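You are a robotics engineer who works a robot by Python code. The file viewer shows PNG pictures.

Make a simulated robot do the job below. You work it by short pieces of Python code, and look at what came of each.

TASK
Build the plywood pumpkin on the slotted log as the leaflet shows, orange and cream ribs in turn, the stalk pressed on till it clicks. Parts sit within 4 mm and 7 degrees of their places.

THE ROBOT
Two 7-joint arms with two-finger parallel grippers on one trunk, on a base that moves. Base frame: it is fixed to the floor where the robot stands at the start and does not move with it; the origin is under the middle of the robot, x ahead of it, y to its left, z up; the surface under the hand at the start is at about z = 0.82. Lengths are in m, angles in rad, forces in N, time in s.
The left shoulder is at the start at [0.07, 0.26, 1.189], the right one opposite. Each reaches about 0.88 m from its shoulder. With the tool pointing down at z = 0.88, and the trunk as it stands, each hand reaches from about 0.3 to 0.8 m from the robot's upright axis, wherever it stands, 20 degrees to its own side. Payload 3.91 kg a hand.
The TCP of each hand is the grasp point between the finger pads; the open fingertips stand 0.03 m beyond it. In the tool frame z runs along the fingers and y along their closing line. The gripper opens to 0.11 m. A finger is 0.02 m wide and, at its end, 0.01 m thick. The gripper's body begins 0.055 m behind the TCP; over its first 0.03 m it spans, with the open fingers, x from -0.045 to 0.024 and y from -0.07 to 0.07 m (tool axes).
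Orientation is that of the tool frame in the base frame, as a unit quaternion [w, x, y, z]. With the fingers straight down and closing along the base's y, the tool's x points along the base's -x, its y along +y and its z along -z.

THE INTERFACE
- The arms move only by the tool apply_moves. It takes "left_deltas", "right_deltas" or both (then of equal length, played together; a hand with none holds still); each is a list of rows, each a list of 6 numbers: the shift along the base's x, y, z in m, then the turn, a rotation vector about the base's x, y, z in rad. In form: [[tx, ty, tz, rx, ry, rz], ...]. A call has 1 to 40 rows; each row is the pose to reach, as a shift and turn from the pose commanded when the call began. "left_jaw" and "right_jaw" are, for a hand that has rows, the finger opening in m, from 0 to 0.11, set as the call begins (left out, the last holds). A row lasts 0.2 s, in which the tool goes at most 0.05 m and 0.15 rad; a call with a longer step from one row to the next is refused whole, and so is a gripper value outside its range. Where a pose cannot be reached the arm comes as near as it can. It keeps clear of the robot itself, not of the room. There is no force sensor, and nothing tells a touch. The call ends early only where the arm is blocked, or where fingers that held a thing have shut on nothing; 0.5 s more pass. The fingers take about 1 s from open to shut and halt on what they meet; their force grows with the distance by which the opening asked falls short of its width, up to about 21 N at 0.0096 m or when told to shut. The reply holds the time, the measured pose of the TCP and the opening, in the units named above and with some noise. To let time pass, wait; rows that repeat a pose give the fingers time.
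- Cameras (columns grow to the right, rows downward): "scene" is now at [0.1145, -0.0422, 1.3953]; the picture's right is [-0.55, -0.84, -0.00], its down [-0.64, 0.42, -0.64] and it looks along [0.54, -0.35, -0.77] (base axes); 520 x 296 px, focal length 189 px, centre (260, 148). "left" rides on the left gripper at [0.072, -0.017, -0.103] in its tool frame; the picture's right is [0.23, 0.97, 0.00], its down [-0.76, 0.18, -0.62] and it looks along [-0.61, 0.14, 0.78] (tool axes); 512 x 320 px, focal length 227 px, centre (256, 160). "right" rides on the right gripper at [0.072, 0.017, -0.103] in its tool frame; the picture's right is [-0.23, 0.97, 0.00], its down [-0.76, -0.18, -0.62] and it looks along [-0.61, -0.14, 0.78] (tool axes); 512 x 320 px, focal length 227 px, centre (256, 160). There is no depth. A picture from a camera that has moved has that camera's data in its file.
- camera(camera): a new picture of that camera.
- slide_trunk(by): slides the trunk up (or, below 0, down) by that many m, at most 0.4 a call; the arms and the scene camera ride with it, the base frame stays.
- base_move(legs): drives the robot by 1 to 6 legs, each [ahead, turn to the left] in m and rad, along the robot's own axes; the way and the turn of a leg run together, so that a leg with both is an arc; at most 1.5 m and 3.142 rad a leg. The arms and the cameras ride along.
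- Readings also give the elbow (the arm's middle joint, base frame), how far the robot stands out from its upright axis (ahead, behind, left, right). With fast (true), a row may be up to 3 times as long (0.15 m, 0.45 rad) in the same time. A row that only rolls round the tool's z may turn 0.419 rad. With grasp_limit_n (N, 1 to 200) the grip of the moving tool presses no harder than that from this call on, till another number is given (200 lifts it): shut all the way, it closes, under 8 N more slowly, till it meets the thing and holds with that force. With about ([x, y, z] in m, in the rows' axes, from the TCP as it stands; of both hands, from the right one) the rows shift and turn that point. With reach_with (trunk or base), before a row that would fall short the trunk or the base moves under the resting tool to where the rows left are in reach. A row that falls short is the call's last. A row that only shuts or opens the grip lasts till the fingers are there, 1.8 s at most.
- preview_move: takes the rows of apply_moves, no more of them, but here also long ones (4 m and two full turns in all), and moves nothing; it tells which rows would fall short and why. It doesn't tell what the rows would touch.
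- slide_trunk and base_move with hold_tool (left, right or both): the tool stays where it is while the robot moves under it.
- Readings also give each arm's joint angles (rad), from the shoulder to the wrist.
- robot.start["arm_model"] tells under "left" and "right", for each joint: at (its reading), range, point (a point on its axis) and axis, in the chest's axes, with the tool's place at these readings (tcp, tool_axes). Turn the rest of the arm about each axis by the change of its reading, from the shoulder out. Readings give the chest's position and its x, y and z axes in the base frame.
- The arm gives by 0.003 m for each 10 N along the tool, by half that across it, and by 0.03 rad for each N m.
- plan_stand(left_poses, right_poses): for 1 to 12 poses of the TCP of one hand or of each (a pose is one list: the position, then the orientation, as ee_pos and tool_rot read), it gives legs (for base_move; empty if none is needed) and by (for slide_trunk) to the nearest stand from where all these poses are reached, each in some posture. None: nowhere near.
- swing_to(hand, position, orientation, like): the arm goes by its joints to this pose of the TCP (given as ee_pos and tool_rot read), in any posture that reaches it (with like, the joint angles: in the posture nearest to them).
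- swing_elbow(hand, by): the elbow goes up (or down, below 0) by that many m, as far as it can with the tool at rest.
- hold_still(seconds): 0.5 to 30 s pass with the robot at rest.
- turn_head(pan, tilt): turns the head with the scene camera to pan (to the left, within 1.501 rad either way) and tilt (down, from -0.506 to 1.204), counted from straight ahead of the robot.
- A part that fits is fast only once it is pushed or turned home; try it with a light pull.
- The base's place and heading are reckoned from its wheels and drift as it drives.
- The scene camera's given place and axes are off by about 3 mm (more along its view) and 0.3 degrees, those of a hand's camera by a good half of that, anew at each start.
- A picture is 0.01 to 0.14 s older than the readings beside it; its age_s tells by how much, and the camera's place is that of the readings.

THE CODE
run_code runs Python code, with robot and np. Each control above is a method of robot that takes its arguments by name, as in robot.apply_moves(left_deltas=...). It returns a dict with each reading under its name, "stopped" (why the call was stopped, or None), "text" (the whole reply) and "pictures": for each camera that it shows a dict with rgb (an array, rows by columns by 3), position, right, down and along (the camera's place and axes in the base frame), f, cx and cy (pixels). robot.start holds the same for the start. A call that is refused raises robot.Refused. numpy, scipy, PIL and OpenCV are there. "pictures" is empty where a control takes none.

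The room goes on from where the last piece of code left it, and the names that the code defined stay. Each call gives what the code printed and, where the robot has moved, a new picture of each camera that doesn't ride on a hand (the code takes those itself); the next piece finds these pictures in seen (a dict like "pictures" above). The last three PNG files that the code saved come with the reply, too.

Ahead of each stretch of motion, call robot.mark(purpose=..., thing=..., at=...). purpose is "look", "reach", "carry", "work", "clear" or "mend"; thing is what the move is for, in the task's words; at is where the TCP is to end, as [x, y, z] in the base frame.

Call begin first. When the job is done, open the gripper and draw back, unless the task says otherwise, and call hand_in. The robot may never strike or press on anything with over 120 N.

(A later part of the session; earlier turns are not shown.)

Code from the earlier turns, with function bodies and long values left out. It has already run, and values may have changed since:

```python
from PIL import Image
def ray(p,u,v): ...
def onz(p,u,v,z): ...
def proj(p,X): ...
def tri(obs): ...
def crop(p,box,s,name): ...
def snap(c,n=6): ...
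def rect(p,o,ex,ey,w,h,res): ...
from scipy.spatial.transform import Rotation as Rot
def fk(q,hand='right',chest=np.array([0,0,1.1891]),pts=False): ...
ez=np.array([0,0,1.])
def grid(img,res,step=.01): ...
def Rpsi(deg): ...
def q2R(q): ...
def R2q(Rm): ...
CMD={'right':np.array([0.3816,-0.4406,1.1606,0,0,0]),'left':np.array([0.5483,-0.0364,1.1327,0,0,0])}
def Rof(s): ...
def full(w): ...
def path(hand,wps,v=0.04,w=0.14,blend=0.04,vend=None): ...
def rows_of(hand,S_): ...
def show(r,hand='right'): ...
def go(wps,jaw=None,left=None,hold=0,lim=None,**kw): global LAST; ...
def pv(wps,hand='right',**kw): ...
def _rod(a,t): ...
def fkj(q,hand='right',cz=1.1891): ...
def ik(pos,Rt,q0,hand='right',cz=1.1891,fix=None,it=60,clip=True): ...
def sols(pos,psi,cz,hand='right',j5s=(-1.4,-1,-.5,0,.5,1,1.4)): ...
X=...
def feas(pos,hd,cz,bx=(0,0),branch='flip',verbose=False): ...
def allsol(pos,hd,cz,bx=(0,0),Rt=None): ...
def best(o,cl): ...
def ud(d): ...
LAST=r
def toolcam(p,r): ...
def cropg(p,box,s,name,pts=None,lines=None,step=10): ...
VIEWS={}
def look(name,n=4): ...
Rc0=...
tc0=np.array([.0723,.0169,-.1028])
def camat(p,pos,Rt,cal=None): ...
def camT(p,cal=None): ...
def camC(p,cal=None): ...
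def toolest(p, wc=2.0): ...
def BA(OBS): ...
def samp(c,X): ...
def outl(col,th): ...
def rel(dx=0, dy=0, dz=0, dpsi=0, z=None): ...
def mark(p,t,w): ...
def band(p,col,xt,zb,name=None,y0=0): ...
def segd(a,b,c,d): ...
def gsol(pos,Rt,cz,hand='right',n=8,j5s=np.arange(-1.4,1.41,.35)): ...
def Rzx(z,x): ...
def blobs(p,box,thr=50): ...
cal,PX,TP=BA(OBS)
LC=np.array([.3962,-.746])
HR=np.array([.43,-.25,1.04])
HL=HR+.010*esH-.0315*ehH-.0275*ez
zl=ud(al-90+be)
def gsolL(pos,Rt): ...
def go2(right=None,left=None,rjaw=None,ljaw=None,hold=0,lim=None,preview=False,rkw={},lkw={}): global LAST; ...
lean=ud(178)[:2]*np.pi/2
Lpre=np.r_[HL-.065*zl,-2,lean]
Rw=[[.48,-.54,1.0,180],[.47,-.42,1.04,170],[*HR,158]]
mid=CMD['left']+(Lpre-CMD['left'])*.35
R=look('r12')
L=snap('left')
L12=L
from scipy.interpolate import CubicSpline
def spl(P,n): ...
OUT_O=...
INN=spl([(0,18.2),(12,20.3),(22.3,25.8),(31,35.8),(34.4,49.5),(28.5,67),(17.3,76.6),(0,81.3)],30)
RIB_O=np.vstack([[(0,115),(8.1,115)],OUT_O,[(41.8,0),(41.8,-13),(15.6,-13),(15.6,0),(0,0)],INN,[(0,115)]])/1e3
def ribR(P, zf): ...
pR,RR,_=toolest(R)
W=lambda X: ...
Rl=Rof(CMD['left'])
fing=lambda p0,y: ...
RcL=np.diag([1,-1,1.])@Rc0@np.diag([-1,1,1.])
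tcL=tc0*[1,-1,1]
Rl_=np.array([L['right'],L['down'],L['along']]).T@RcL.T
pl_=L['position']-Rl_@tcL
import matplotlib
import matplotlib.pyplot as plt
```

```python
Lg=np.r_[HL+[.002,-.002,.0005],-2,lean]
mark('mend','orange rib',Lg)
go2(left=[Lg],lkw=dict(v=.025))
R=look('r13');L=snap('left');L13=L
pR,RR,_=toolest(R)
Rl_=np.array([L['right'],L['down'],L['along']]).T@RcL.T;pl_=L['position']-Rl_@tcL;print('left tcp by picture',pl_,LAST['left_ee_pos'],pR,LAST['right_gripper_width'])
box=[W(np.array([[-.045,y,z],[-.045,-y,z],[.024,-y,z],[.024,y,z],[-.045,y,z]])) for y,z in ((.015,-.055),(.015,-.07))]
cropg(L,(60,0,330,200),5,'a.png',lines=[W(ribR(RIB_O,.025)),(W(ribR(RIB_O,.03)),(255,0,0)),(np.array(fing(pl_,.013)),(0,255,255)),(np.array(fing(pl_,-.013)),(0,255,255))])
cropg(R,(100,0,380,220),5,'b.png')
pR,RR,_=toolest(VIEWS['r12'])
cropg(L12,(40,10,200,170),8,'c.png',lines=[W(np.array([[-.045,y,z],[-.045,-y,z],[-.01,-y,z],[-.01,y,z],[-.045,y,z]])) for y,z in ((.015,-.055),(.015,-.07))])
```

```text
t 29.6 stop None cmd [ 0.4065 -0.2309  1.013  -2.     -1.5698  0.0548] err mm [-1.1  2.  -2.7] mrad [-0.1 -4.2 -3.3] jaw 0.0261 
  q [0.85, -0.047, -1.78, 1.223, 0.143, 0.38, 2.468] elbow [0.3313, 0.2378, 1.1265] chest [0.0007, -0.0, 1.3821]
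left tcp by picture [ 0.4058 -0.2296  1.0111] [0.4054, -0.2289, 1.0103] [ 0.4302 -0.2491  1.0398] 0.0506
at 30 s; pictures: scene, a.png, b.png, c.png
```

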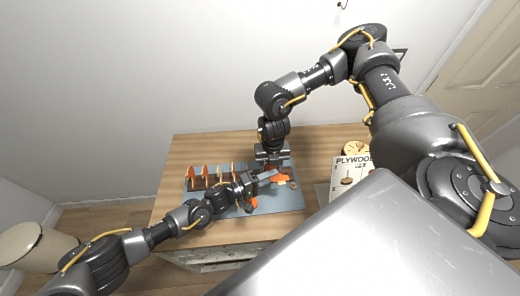

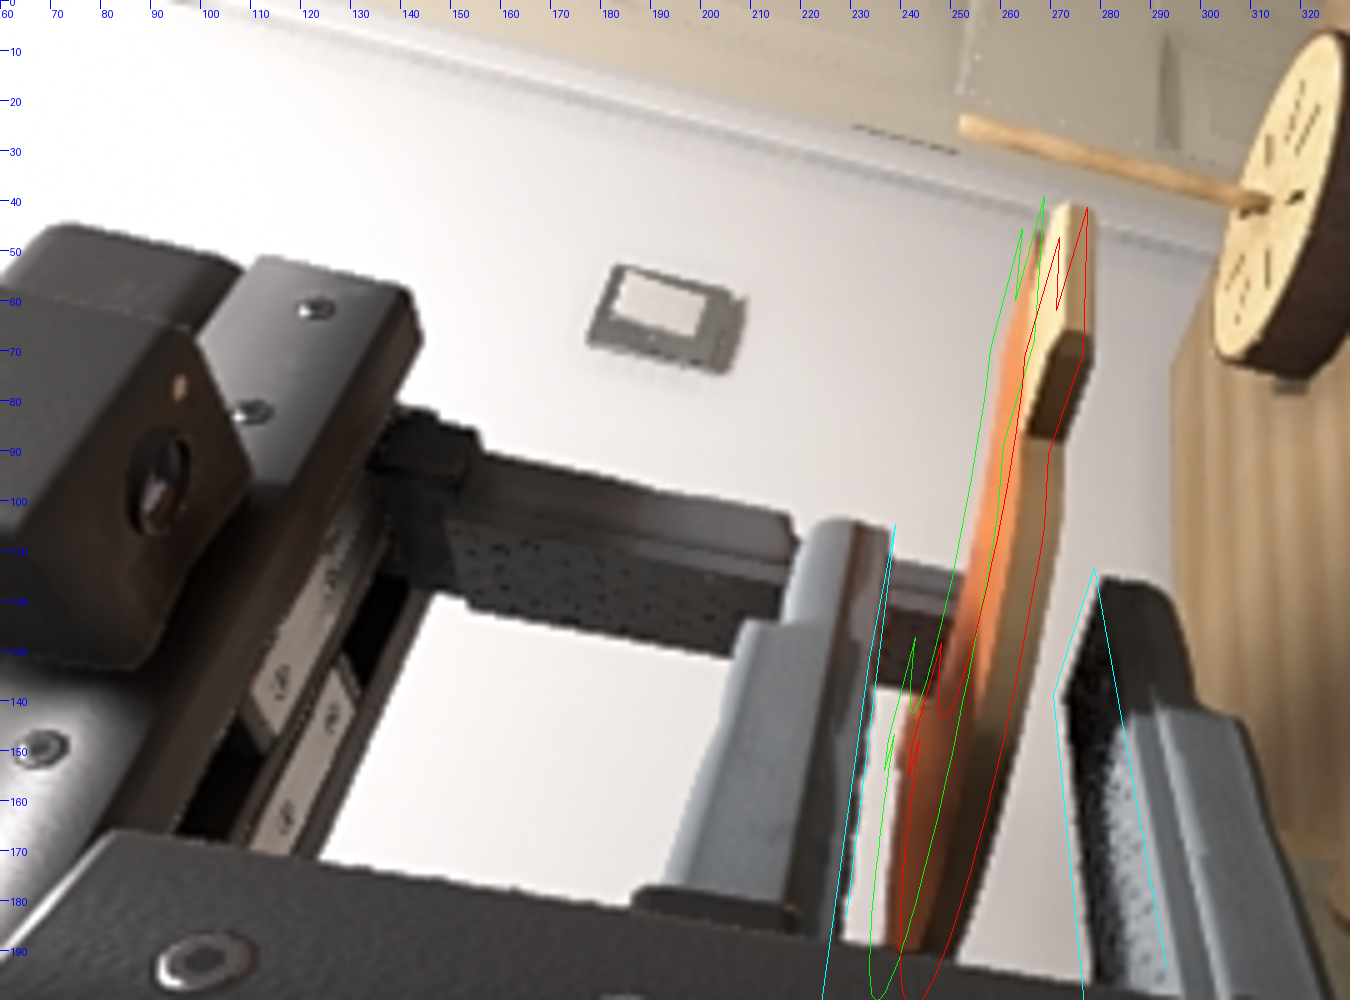

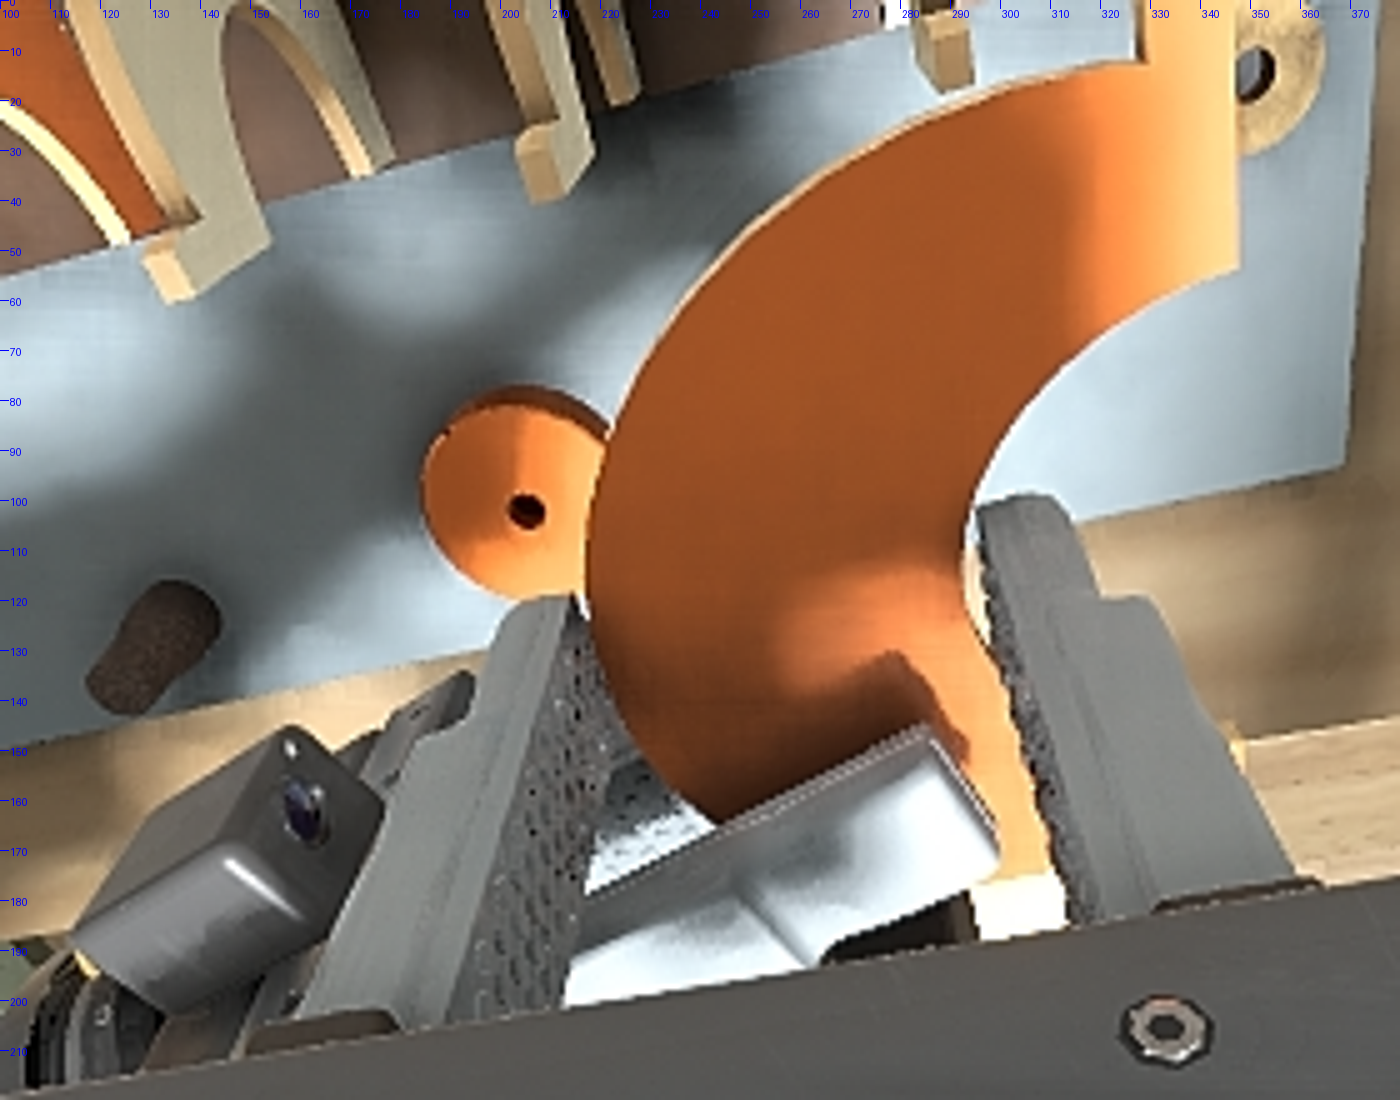

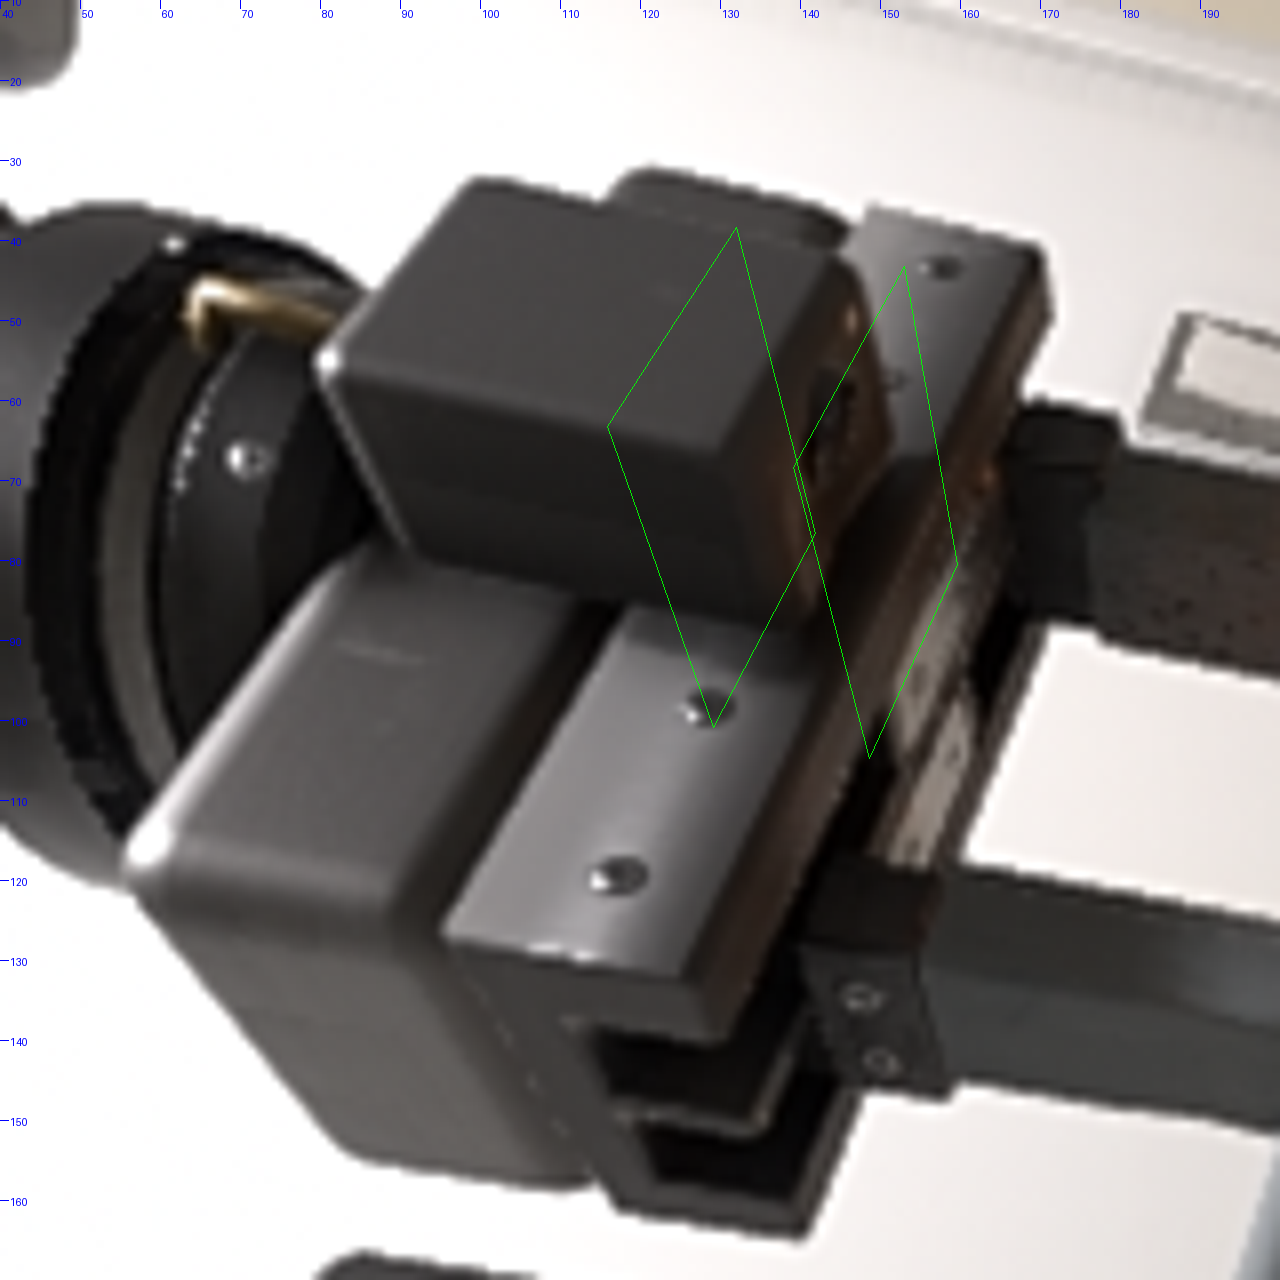

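```python
Lg=CMD['left'].copy();Lg[2]+=.0008
go2(left=[Lg],ljaw=0.0,hold=2)
R=look('r14');L=snap('left');L14=L
print(LAST['left_gripper_width'],LAST['right_gripper_width'])
Image.fromarray(np.hstack([cropg(R,(180,0,380,220),4,None),cropg(L,(150,0,350,220),4,None)])).save('a.png')
Image.fromarray(grid(rect(camT(R),[.075,-.06,.025],[0,1,0],[-1,0,0],.13,.15,.000125),.000125)).save('b.png')
b2=np.radians(21.3)
hdir=zl*np.sin(b2)+ez*np.cos(b2);sdir=-zl*np.cos(b2)+ez*np.sin(b2)
pR,RR,_=toolest(R);plm=np.array(LAST['left_ee_pos'])
G=W(ribR(np.array([[.0287,.105],[.0287,0]]),.0275));rollR=Rot.from_rotvec(zl*np.pi/2).as_matrix()
G2=plm+(G-plm)@rollR.T;print(G2,(G2[0]-G2[1])/.105,hdir)
rollR=Rot.from_rotvec(-zl*np.pi/2).as_matrix()
G2=plm+(G-plm)@rollR.T;print(G2,(G2[0]-G2[1])/.105)
```

```text
t 30.8 stop None cmd [ 0.4065 -0.2309  1.0138 -2.     -1.5698  0.0548] err mm [-0.9  2.  -3. ] mrad [ 2.9  1.4 -0.5] jaw 0.0047 
  q [0.852, -0.047, -1.778, 1.225, 0.141, 0.379, 2.47] elbow [0.3313, 0.2378, 1.1265] chest [0.0008, 0.0001, 1.3821]
0.0047 0.0504
[[ 0.4016 -0.2927  1.0783]
 [ 0.4026 -0.2592  0.9788]] [-0.0091 -0.3193  0.9476] [-0.0127 -0.363   0.9317]
[[ 0.4051 -0.2928  0.9433]
 [ 0.4065 -0.2593  1.0428]] [-0.0132 -0.3192 -0.9476]
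at 31 s; pictures: scene, a.png, b.png
```

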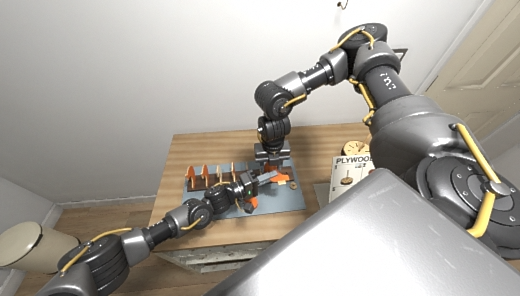

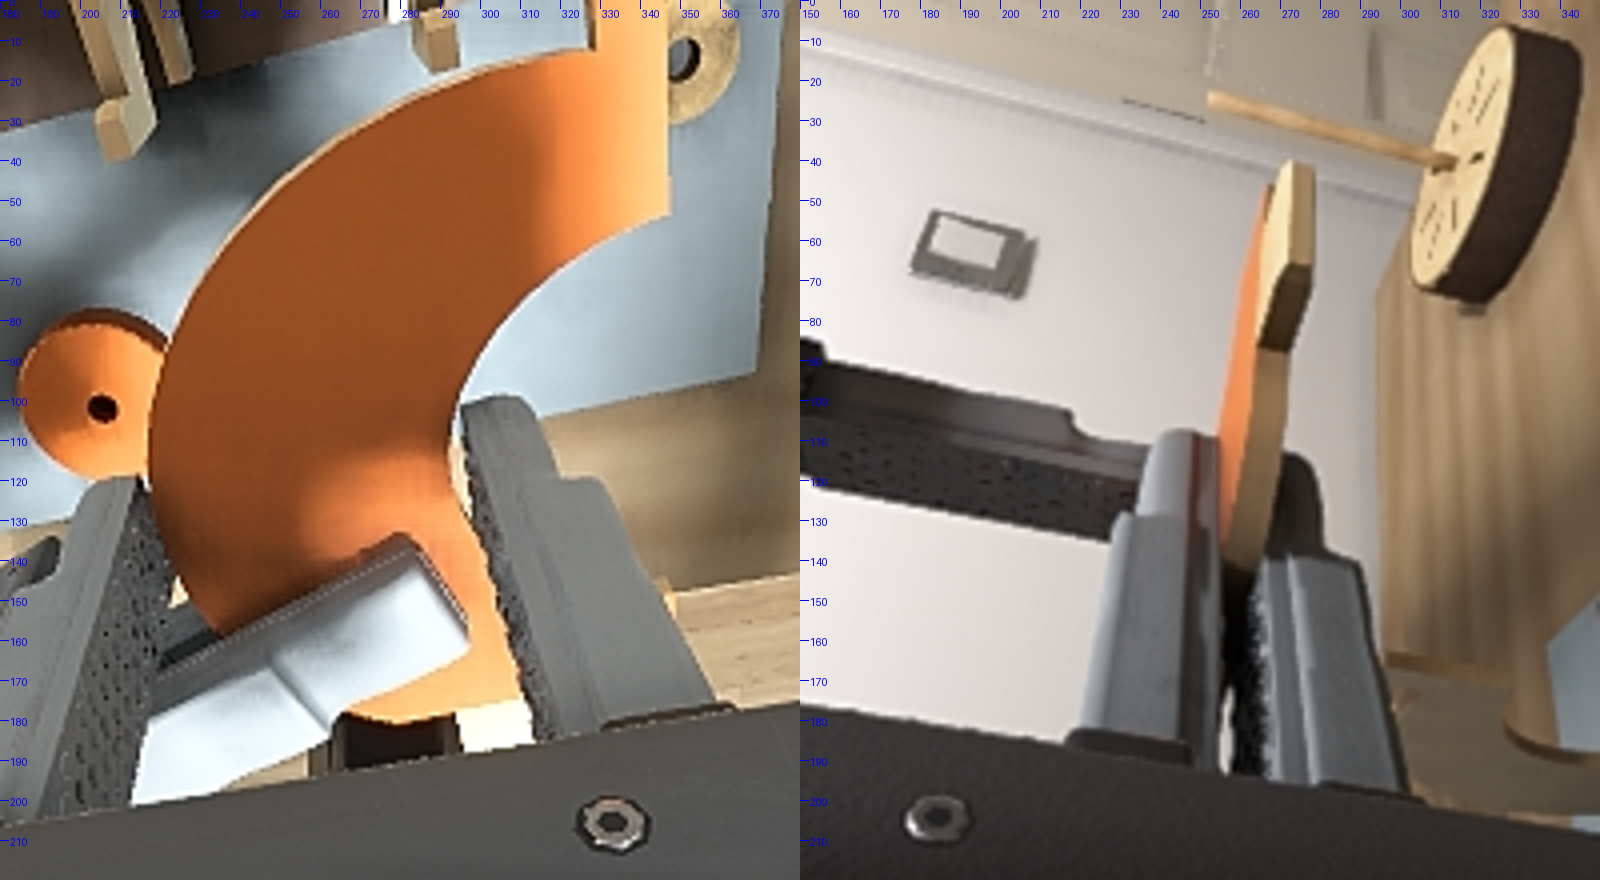

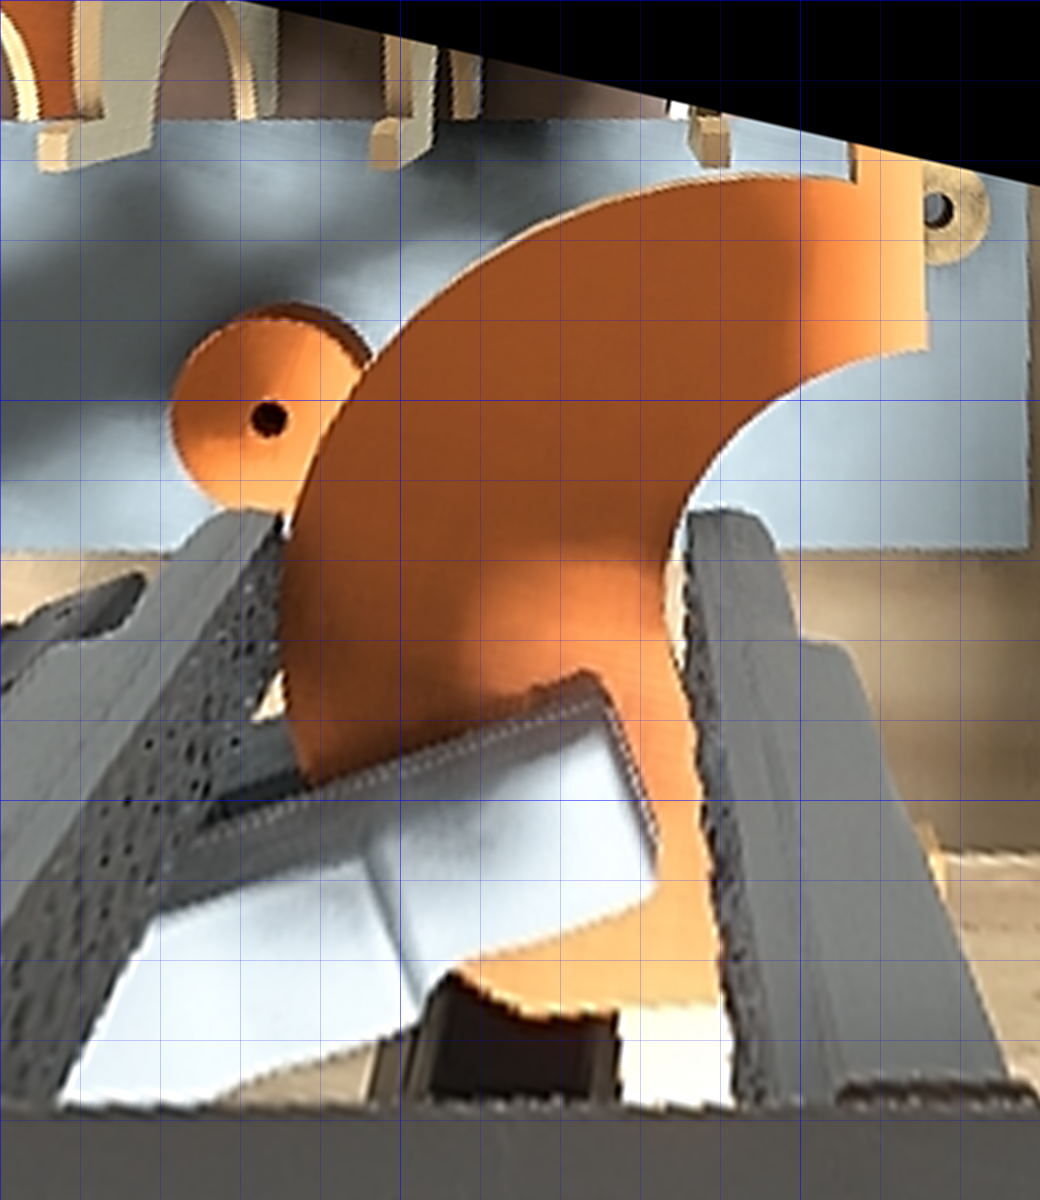

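```python
b2=np.radians(18.6);hdir=zl*np.sin(b2)+ez*np.cos(b2);lr=ud(-2)[:2]*b2
GR=np.array([.4016,-.2927,1.0783])
up=np.r_[.425,-.262,1.125,175,0,0];pre=np.r_[GR+.06*hdir,268,lr]
Lr=CMD['left'].copy();Lr[3]=-92
go2([rel(dz=.03),up,pre,np.r_[GR,268,lr]],preview=True,rkw=dict(blend=.015));go2(left=[Lr],preview=True)
mark('mend','orange rib',GR)
go([CMD['right']],jaw=.064,lim=200)
assert LAST['right_gripper_width']>.06
go([rel(dz=.03),up],blend=.015,v=.03)
assert LAST['left_gripper_width']>.004
go2([pre],[Lr],rjaw=.024)
R=look('r15');L=snap('left');L15=L
Image.fromarray(R['rgb']).resize((1280,800),Image.LANCZOS).save('a.png');Image.fromarray(L['rgb']).resize((1280,800),Image.LANCZOS).save('b.png')
```

```text
18 every row is in reach
13 every row is in reach
t 31.6 stop None cmd [  0.43  -0.25   1.04 158.     0.     0.  ] err mm [ 0.2 -0.2 -0.1] mrad [0.8 3.9 1.7] jaw 0.0645 
  q [1.648, 0.742, -2.005, 2.18, -1.22, -0.164, 0.283] elbow [0.4062, -0.4671, 1.3913] chest [0.0008, 0.0001, 1.3821]
t 33.2 stop None cmd [  0.425  -0.262   1.125 175.      0.      0.   ] err mm [ 1.4 -1.  -1.5] mrad [-3.9  2.2 -4.8] jaw 0.0645 
  q [1.913, 0.792, -2.028, 2.302, -1.262, 0.042, 0.056] elbow [0.3807, -0.4818, 1.4604] chest [0.0002, 0.0014, 1.3798]
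t 36.7 stop None cmd [  0.4009  -0.3118   1.1352 268.       0.3244  -0.0113] err mm [ 1.1 -0.7 -0.4] mrad [ 3.6  1.9 -3.5] jaw 0.0246 
  q [1.906, 1.234, -1.962, 2.32, -1.138, 0.154, -1.934] elbow [0.2644, -0.5855, 1.4191] chest [0.0001, 0.001, 1.3799]
t 36.7 stop None cmd [  0.4065  -0.2309   1.0138 -92.      -1.5698   0.0548] err mm [-0.9  1.  -2.2] mrad [ 2.1  4.  -3.1] jaw 0.0042 
  q [1.016, -0.133, -2.178, 1.183, 0.574, 0.295, 1.232] elbow [0.361, 0.2129, 1.1669] chest [0.0001, 0.001, 1.3799]
at 37 s; pictures: scene, a.png, b.png
```

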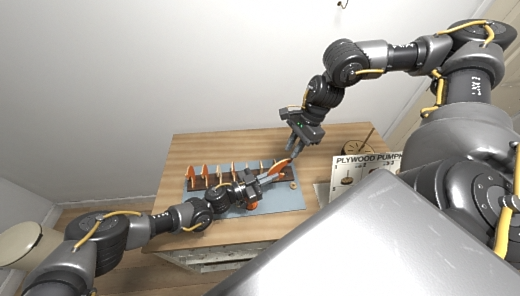

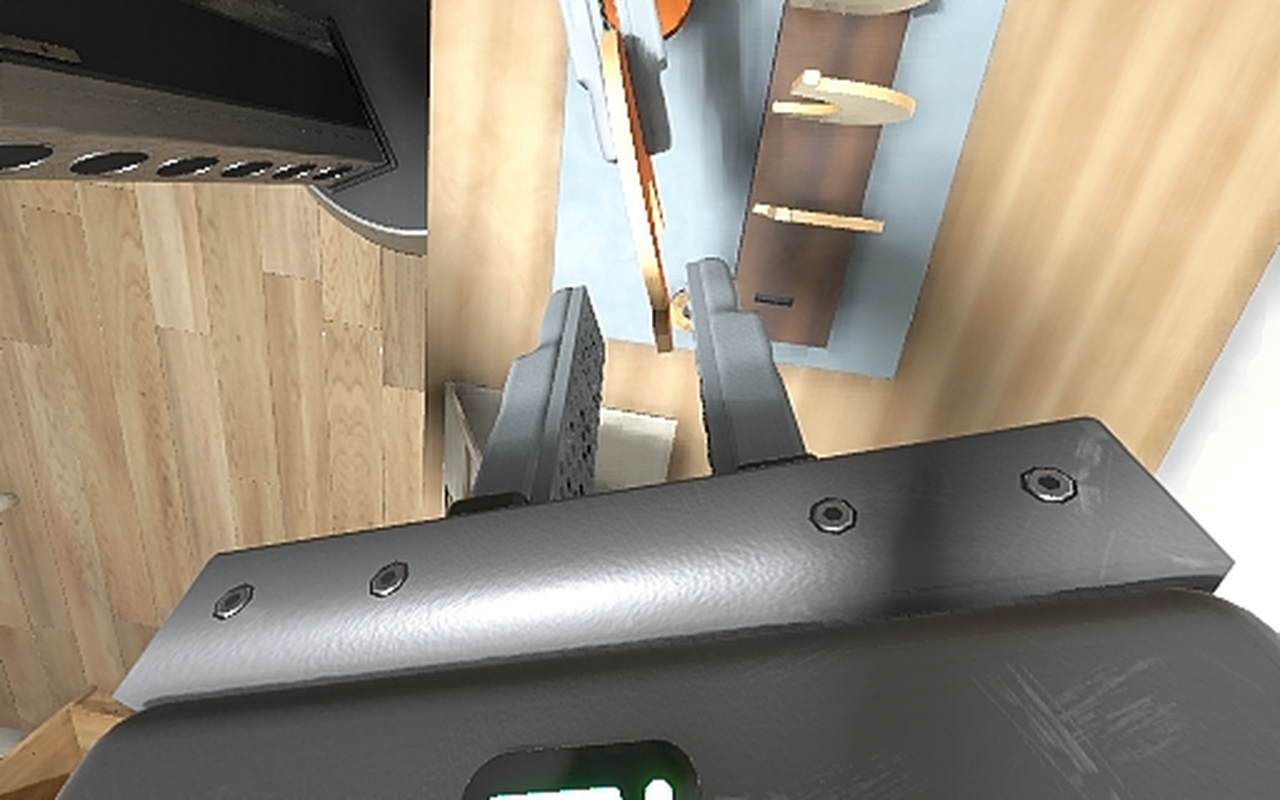

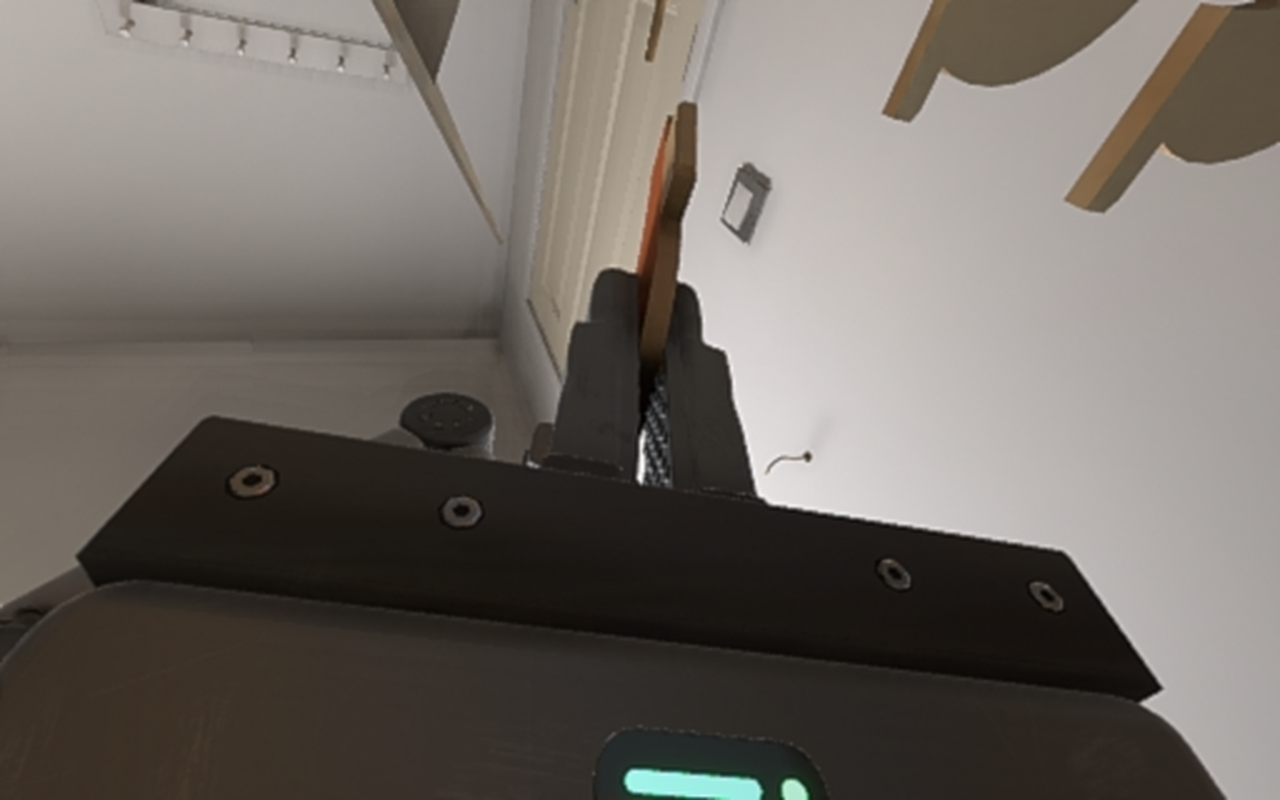

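```python
def ribT(P,x0,y,zb,pitch=0):
    # x0: tool x of the tab's middle line at the top of the rib; pitch about that point
    s=P[:,0]-.0287;d=.103-P[:,1];c,s_=np.cos(pitch),np.sin(pitch)
    return np.stack([x0+s*c+d*s_,np.full(len(P),y),zb-.103+d*c-s*s_],1)
def ov(p,x0,y0,zb,box=(225,0,285,150),s=9,pitch=0,P=None):
    P=RIB_O if P is None else P
    return cropg(camT(p),box,s,None,lines=[(ribT(P,x0,y0+.0025,zb,pitch),(0,255,0,160)),(ribT(P,x0,y0-.0025,zb,pitch),(0,0,255,110))])
print(np.round(band(R,'o',-.0247,.165).T*1e3,2))
print(np.round(band(VIEWS['r2'],'o',-.0255,.1625).T*1e3,2)[2]);print(np.round(band(VIEWS['r5'],'o',-.0275,.1075).T*1e3,2)[2])
t=TP['r2'];print(t[1].T@(PX['t8']-t[0]),t[1].T@(PX['rs8']-t[0]))
Image.fromarray(np.hstack([ov(VIEWS['r2'],-.001,-.0003,.1625),ov(R,0,.0003,.165),cropg(R,(225,0,285,150),9,None)])).save('a.png')
```

```text
[[-9.03 -0.68  7.51 15.41 22.88 29.79 36.02 41.47 46.04 49.66]
 [60.54 61.06 62.47 64.75 67.85 71.73 76.32 81.53 87.29 93.48]
 [ 1.32  1.17  1.3   1.25  1.3   1.37  1.52  1.47  1.55  1.45]
 [ 5.05  5.45  5.4   5.4   5.3   5.25  5.15  5.15  5.2   5.2 ]]
[-0.35 -0.38 -0.43  4.3  -0.43  4.45  4.35 -0.45 -0.43 -0.45]
[-3.95 -3.23 -0.2   0.1   0.15  0.17  0.22  0.2   0.32  0.32]
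[-0.0258 -0.0006  0.0462] [-0.0006 -0.0008  0.1616]
at 37 s; pictures: a.png
```

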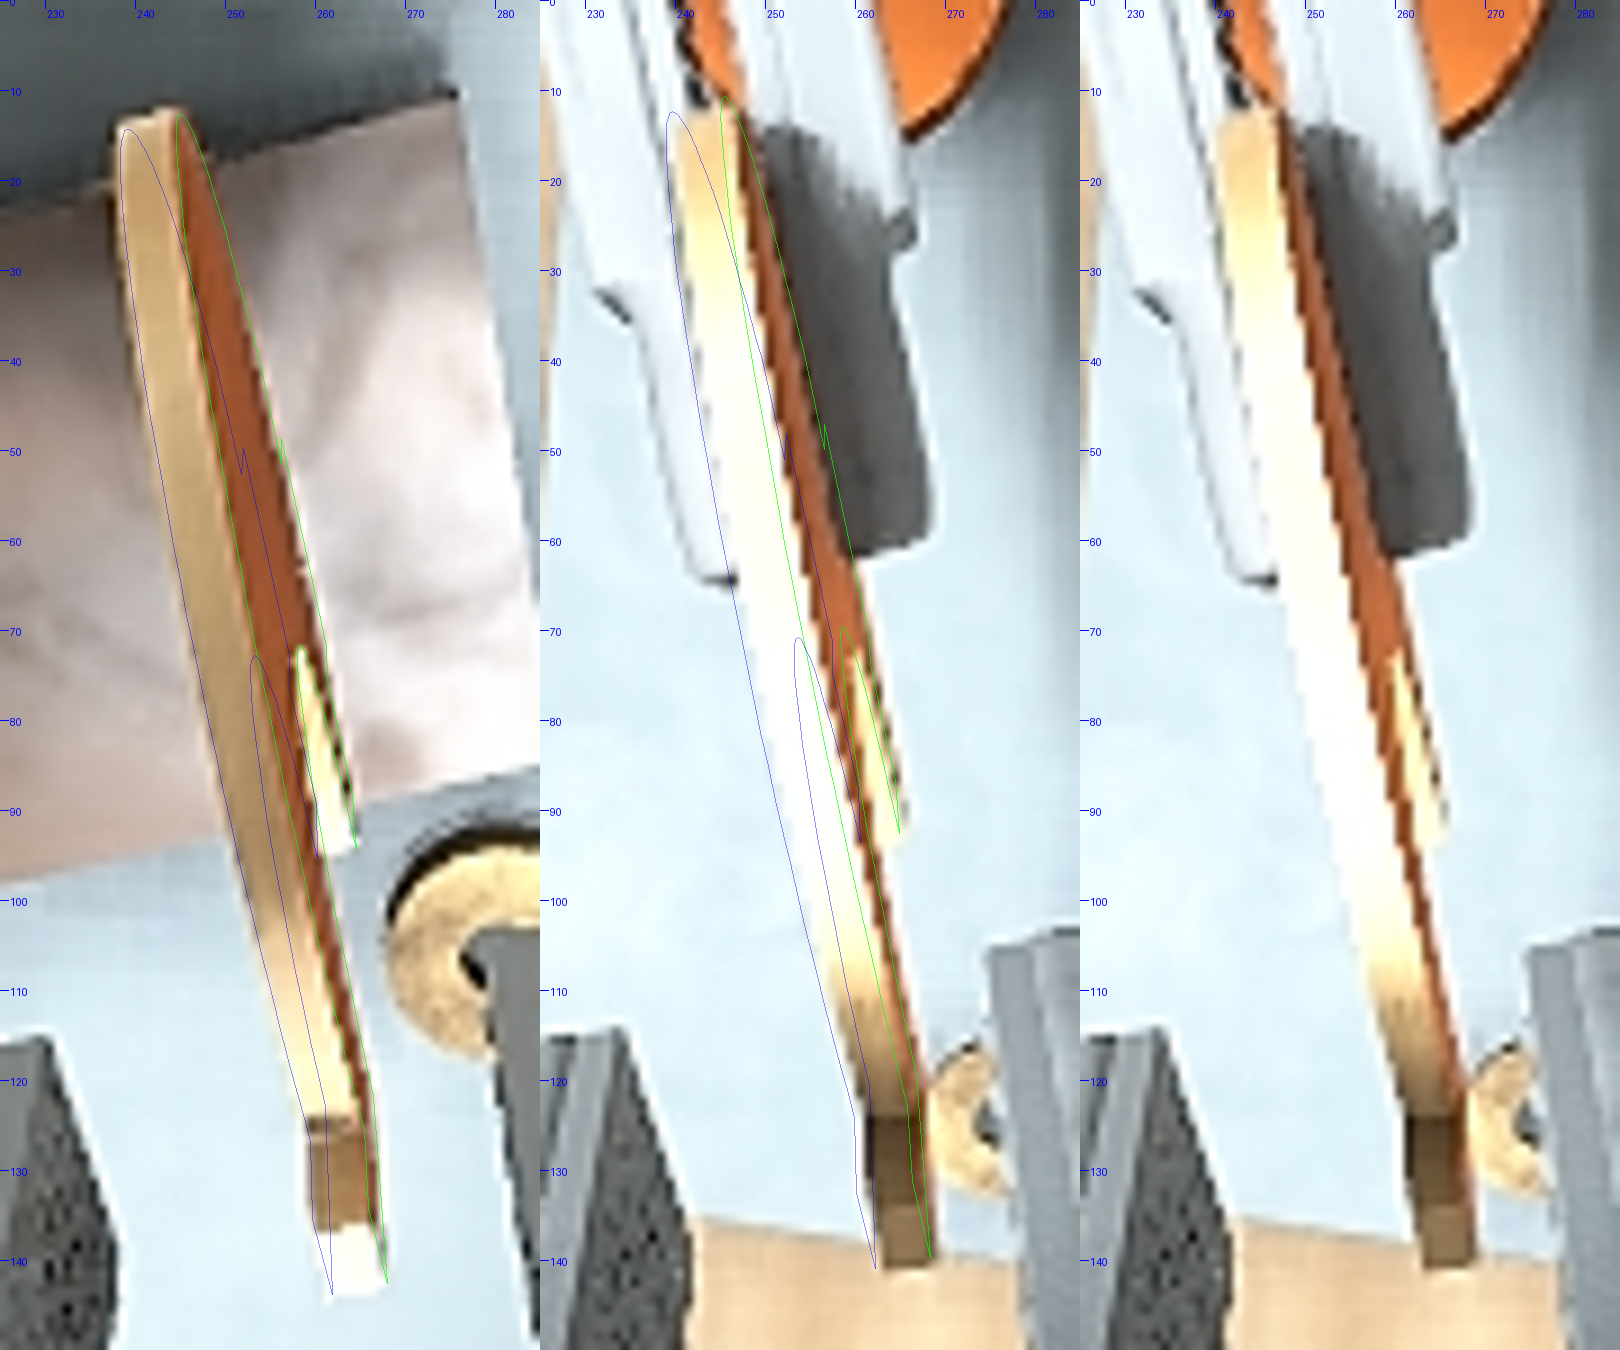

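```python
def relT(dx=0,dy=0,dz=0):
    c=CMD['right'].copy();c[:3]+=Rof(c)@np.array([dx,dy,dz]);return c
go([relT(-.0008,.0012,.060)],v=.025)
R=look('r16')
print(np.round(band(R,'o',-.0247,.1045).T*1e3,2)[2:])
Image.fromarray(np.hstack([ov(VIEWS['r3'],-.003,-.0014,.107,(225,15,285,200),7),ov(R,0,0,.1045,(225,15,285,200),7),cropg(R,(225,15,285,200),7,None)])).save('a.png')
```

```text
t 38.3 stop None cmd [  0.4028  -0.2935   1.078  268.       0.3244  -0.0113] err mm [ 0.9 -0.3 -0.2] mrad [ 2.2  3.3 -3.2] jaw 0.0246 
  q [1.747, 1.159, -2.032, 2.271, -0.993, -0.007, -1.972] elbow [0.2915, -0.5739, 1.3959] chest [0.0, -0.0004, 1.379]
[[-1.03 -1.05 -1.1  -1.08  3.6  -1.05  3.8   3.65  3.95 -0.95]
 [ 4.95  4.9   5.3   5.35  4.6   5.3   4.6   4.6   4.6   5.1 ]]
at 38 s; pictures: scene, a.png
```

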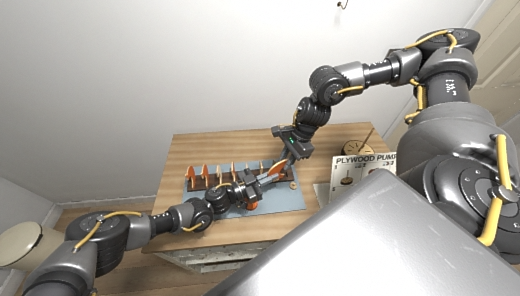

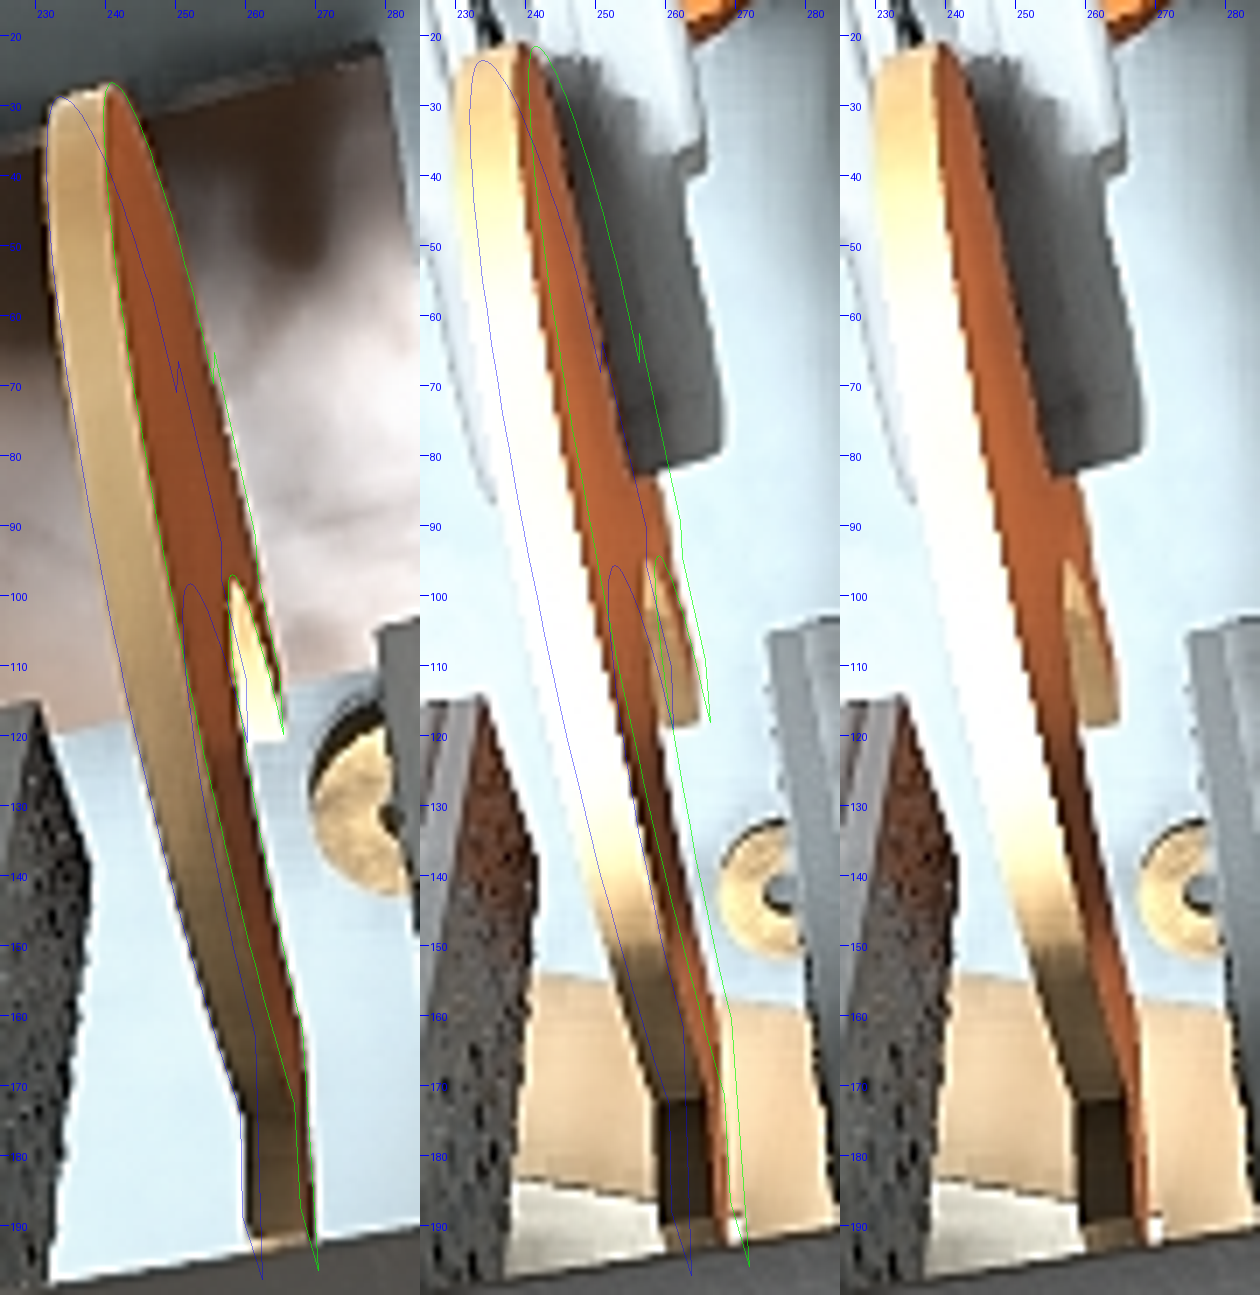

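```python
go([relT(0,-.0008,0)],jaw=0.0,hold=2)
Ra=look('r17');print(LAST['left_gripper_width'])
assert .004<LAST['right_gripper_width']<.0055
go2(left=[CMD['left']],ljaw=.026)
R=look('r18');print(LAST['right_gripper_width']);L=snap('left')
print(np.round(band(R,'o',-.0247,.1045).T*1e3,2)[2:])
Image.fromarray(np.hstack([ov(Ra,0,0.0002,.1045,(225,15,285,200),7),ov(R,0,0.0002,.1045,(225,15,285,200),7),cropg(L,(215,15,315,200),7,None)])).save('a.png')
PARK=np.array([.40,.30,1.12,-60,lean[0]*.7,lean[1]*.7])
Lback=CMD['left'].copy();Lback[:3]+=-.09*zl
def slotpose(pr,z,psi=None):return np.r_[LC+.0422*ud(pr)[:2],z,pr+180 if psi is None else psi,0,0]
go2(left=[Lback,PARK],preview=True)
go2([[.46,-.40,1.09,258,.15,0],[.47,-.58,1.04,245],slotpose(59.3,1.0)],preview=True)
```

```text
t 39.2 stop None cmd [  0.402   -0.2935   1.078  268.       0.3244  -0.0113] err mm [1.5 0.8 0.8] mrad [ 2.2  2.9 -0.4] jaw 0.0049 
  q [1.749, 1.159, -2.032, 2.274, -0.995, -0.005, -1.969] elbow [0.2915, -0.5739, 1.3959] chest [0.0001, -0.0003, 1.379]
0.0042
t 39.8 stop None cmd [  0.4065  -0.2309   1.0138 -92.      -1.5698   0.0548] err mm [-4.2 -0.3 -2. ] mrad [-2.  -2.  -1.1] jaw 0.0266 
  q [1.011, -0.133, -2.18, 1.178, 0.579, 0.297, 1.223] elbow [0.3609, 0.2119, 1.1646] chest [0.0, -0.0003, 1.379]
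0.0049
[[ 0.72 -2.58  0.12  0.15  0.12  0.15  0.25  0.17  0.15  0.15]
 [ 5.45  5.45  5.15  5.3   5.25  5.2   5.1   5.25  5.3   5.2 ]]
16 every row is in reach
13 every row is in reach
at 40 s; pictures: scene, a.png
```

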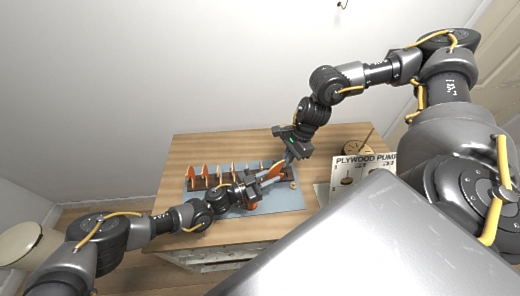

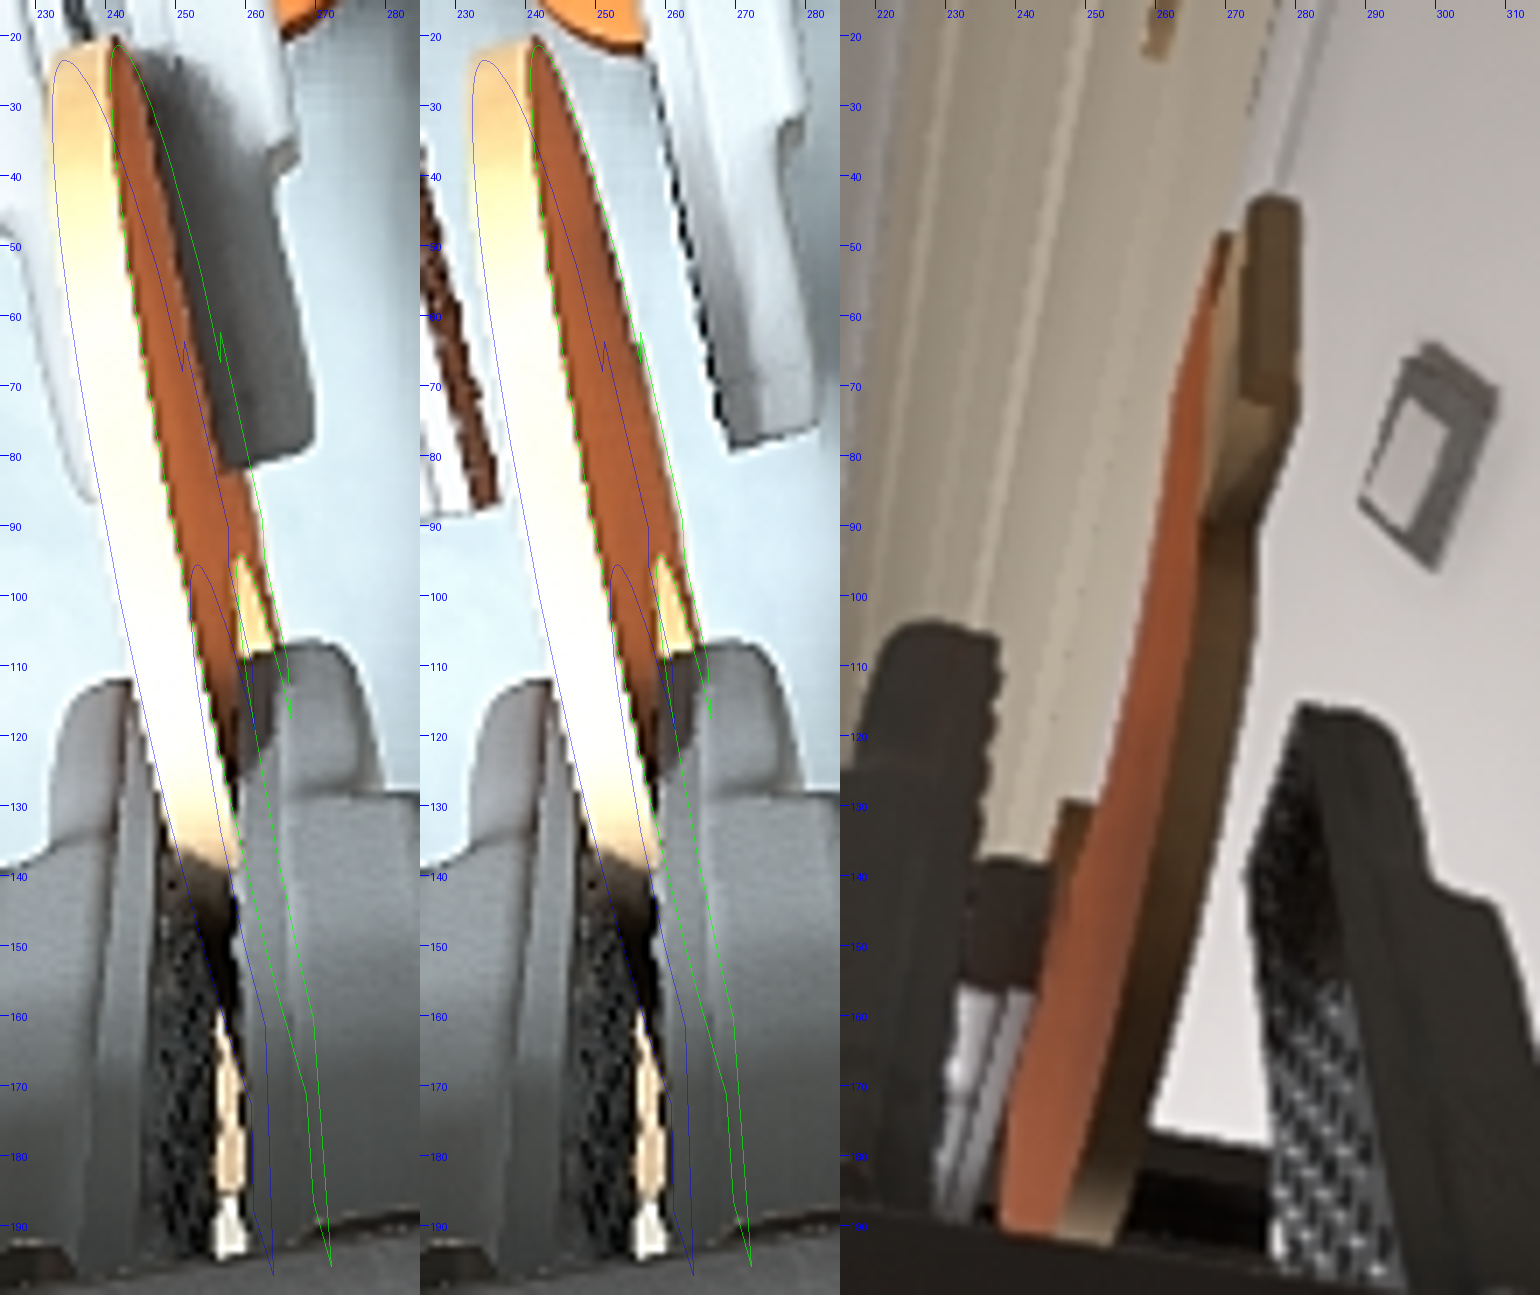

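```python
hov=slotpose(59.3,.985)
mark('carry','orange rib',np.r_[hov[:2],.9645])
r0_=CMD['right'].copy();r0_[:3]+=.05*zl+.008*ez
go2([r0_,[.445,-.43,1.085,260,.18,0],[.47,-.60,1.03,243],slotpose(59.3,1.005),hov],[Lback,PARK],rkw=dict(v=.028),lkw=dict(v=.035))
R=look('p1');Image.fromarray(R['rgb']).resize((1536,960),Image.LANCZOS).save('a.png')
```

```text
t 44.1 stop None cmd [  0.4177  -0.7097   0.985  239.3      0.       0.    ] err mm [-1.3 -1.3  0.9] mrad [ 2.7 -0.7  5. ] jaw 0.0049 
  q [1.618, 1.335, -2.248, 1.089, -1.0, 0.29, -2.698] elbow [0.2292, -0.6056, 1.3603] chest [0.002, 0.0006, 1.3757]
t 44.1 stop None cmd [  0.4      0.3      1.12   -60.      -1.0989   0.0384] err mm [-2.4 -1.  -0.3] mrad [-2.3 -4.2  2.8] jaw 0.0266 
  q [1.669, 1.183, -2.171, 1.943, -0.335, 0.723, 1.401] elbow [0.1935, 0.6186, 1.3753] chest [0.002, 0.0006, 1.3757]
at 44 s; pictures: scene, a.png
```

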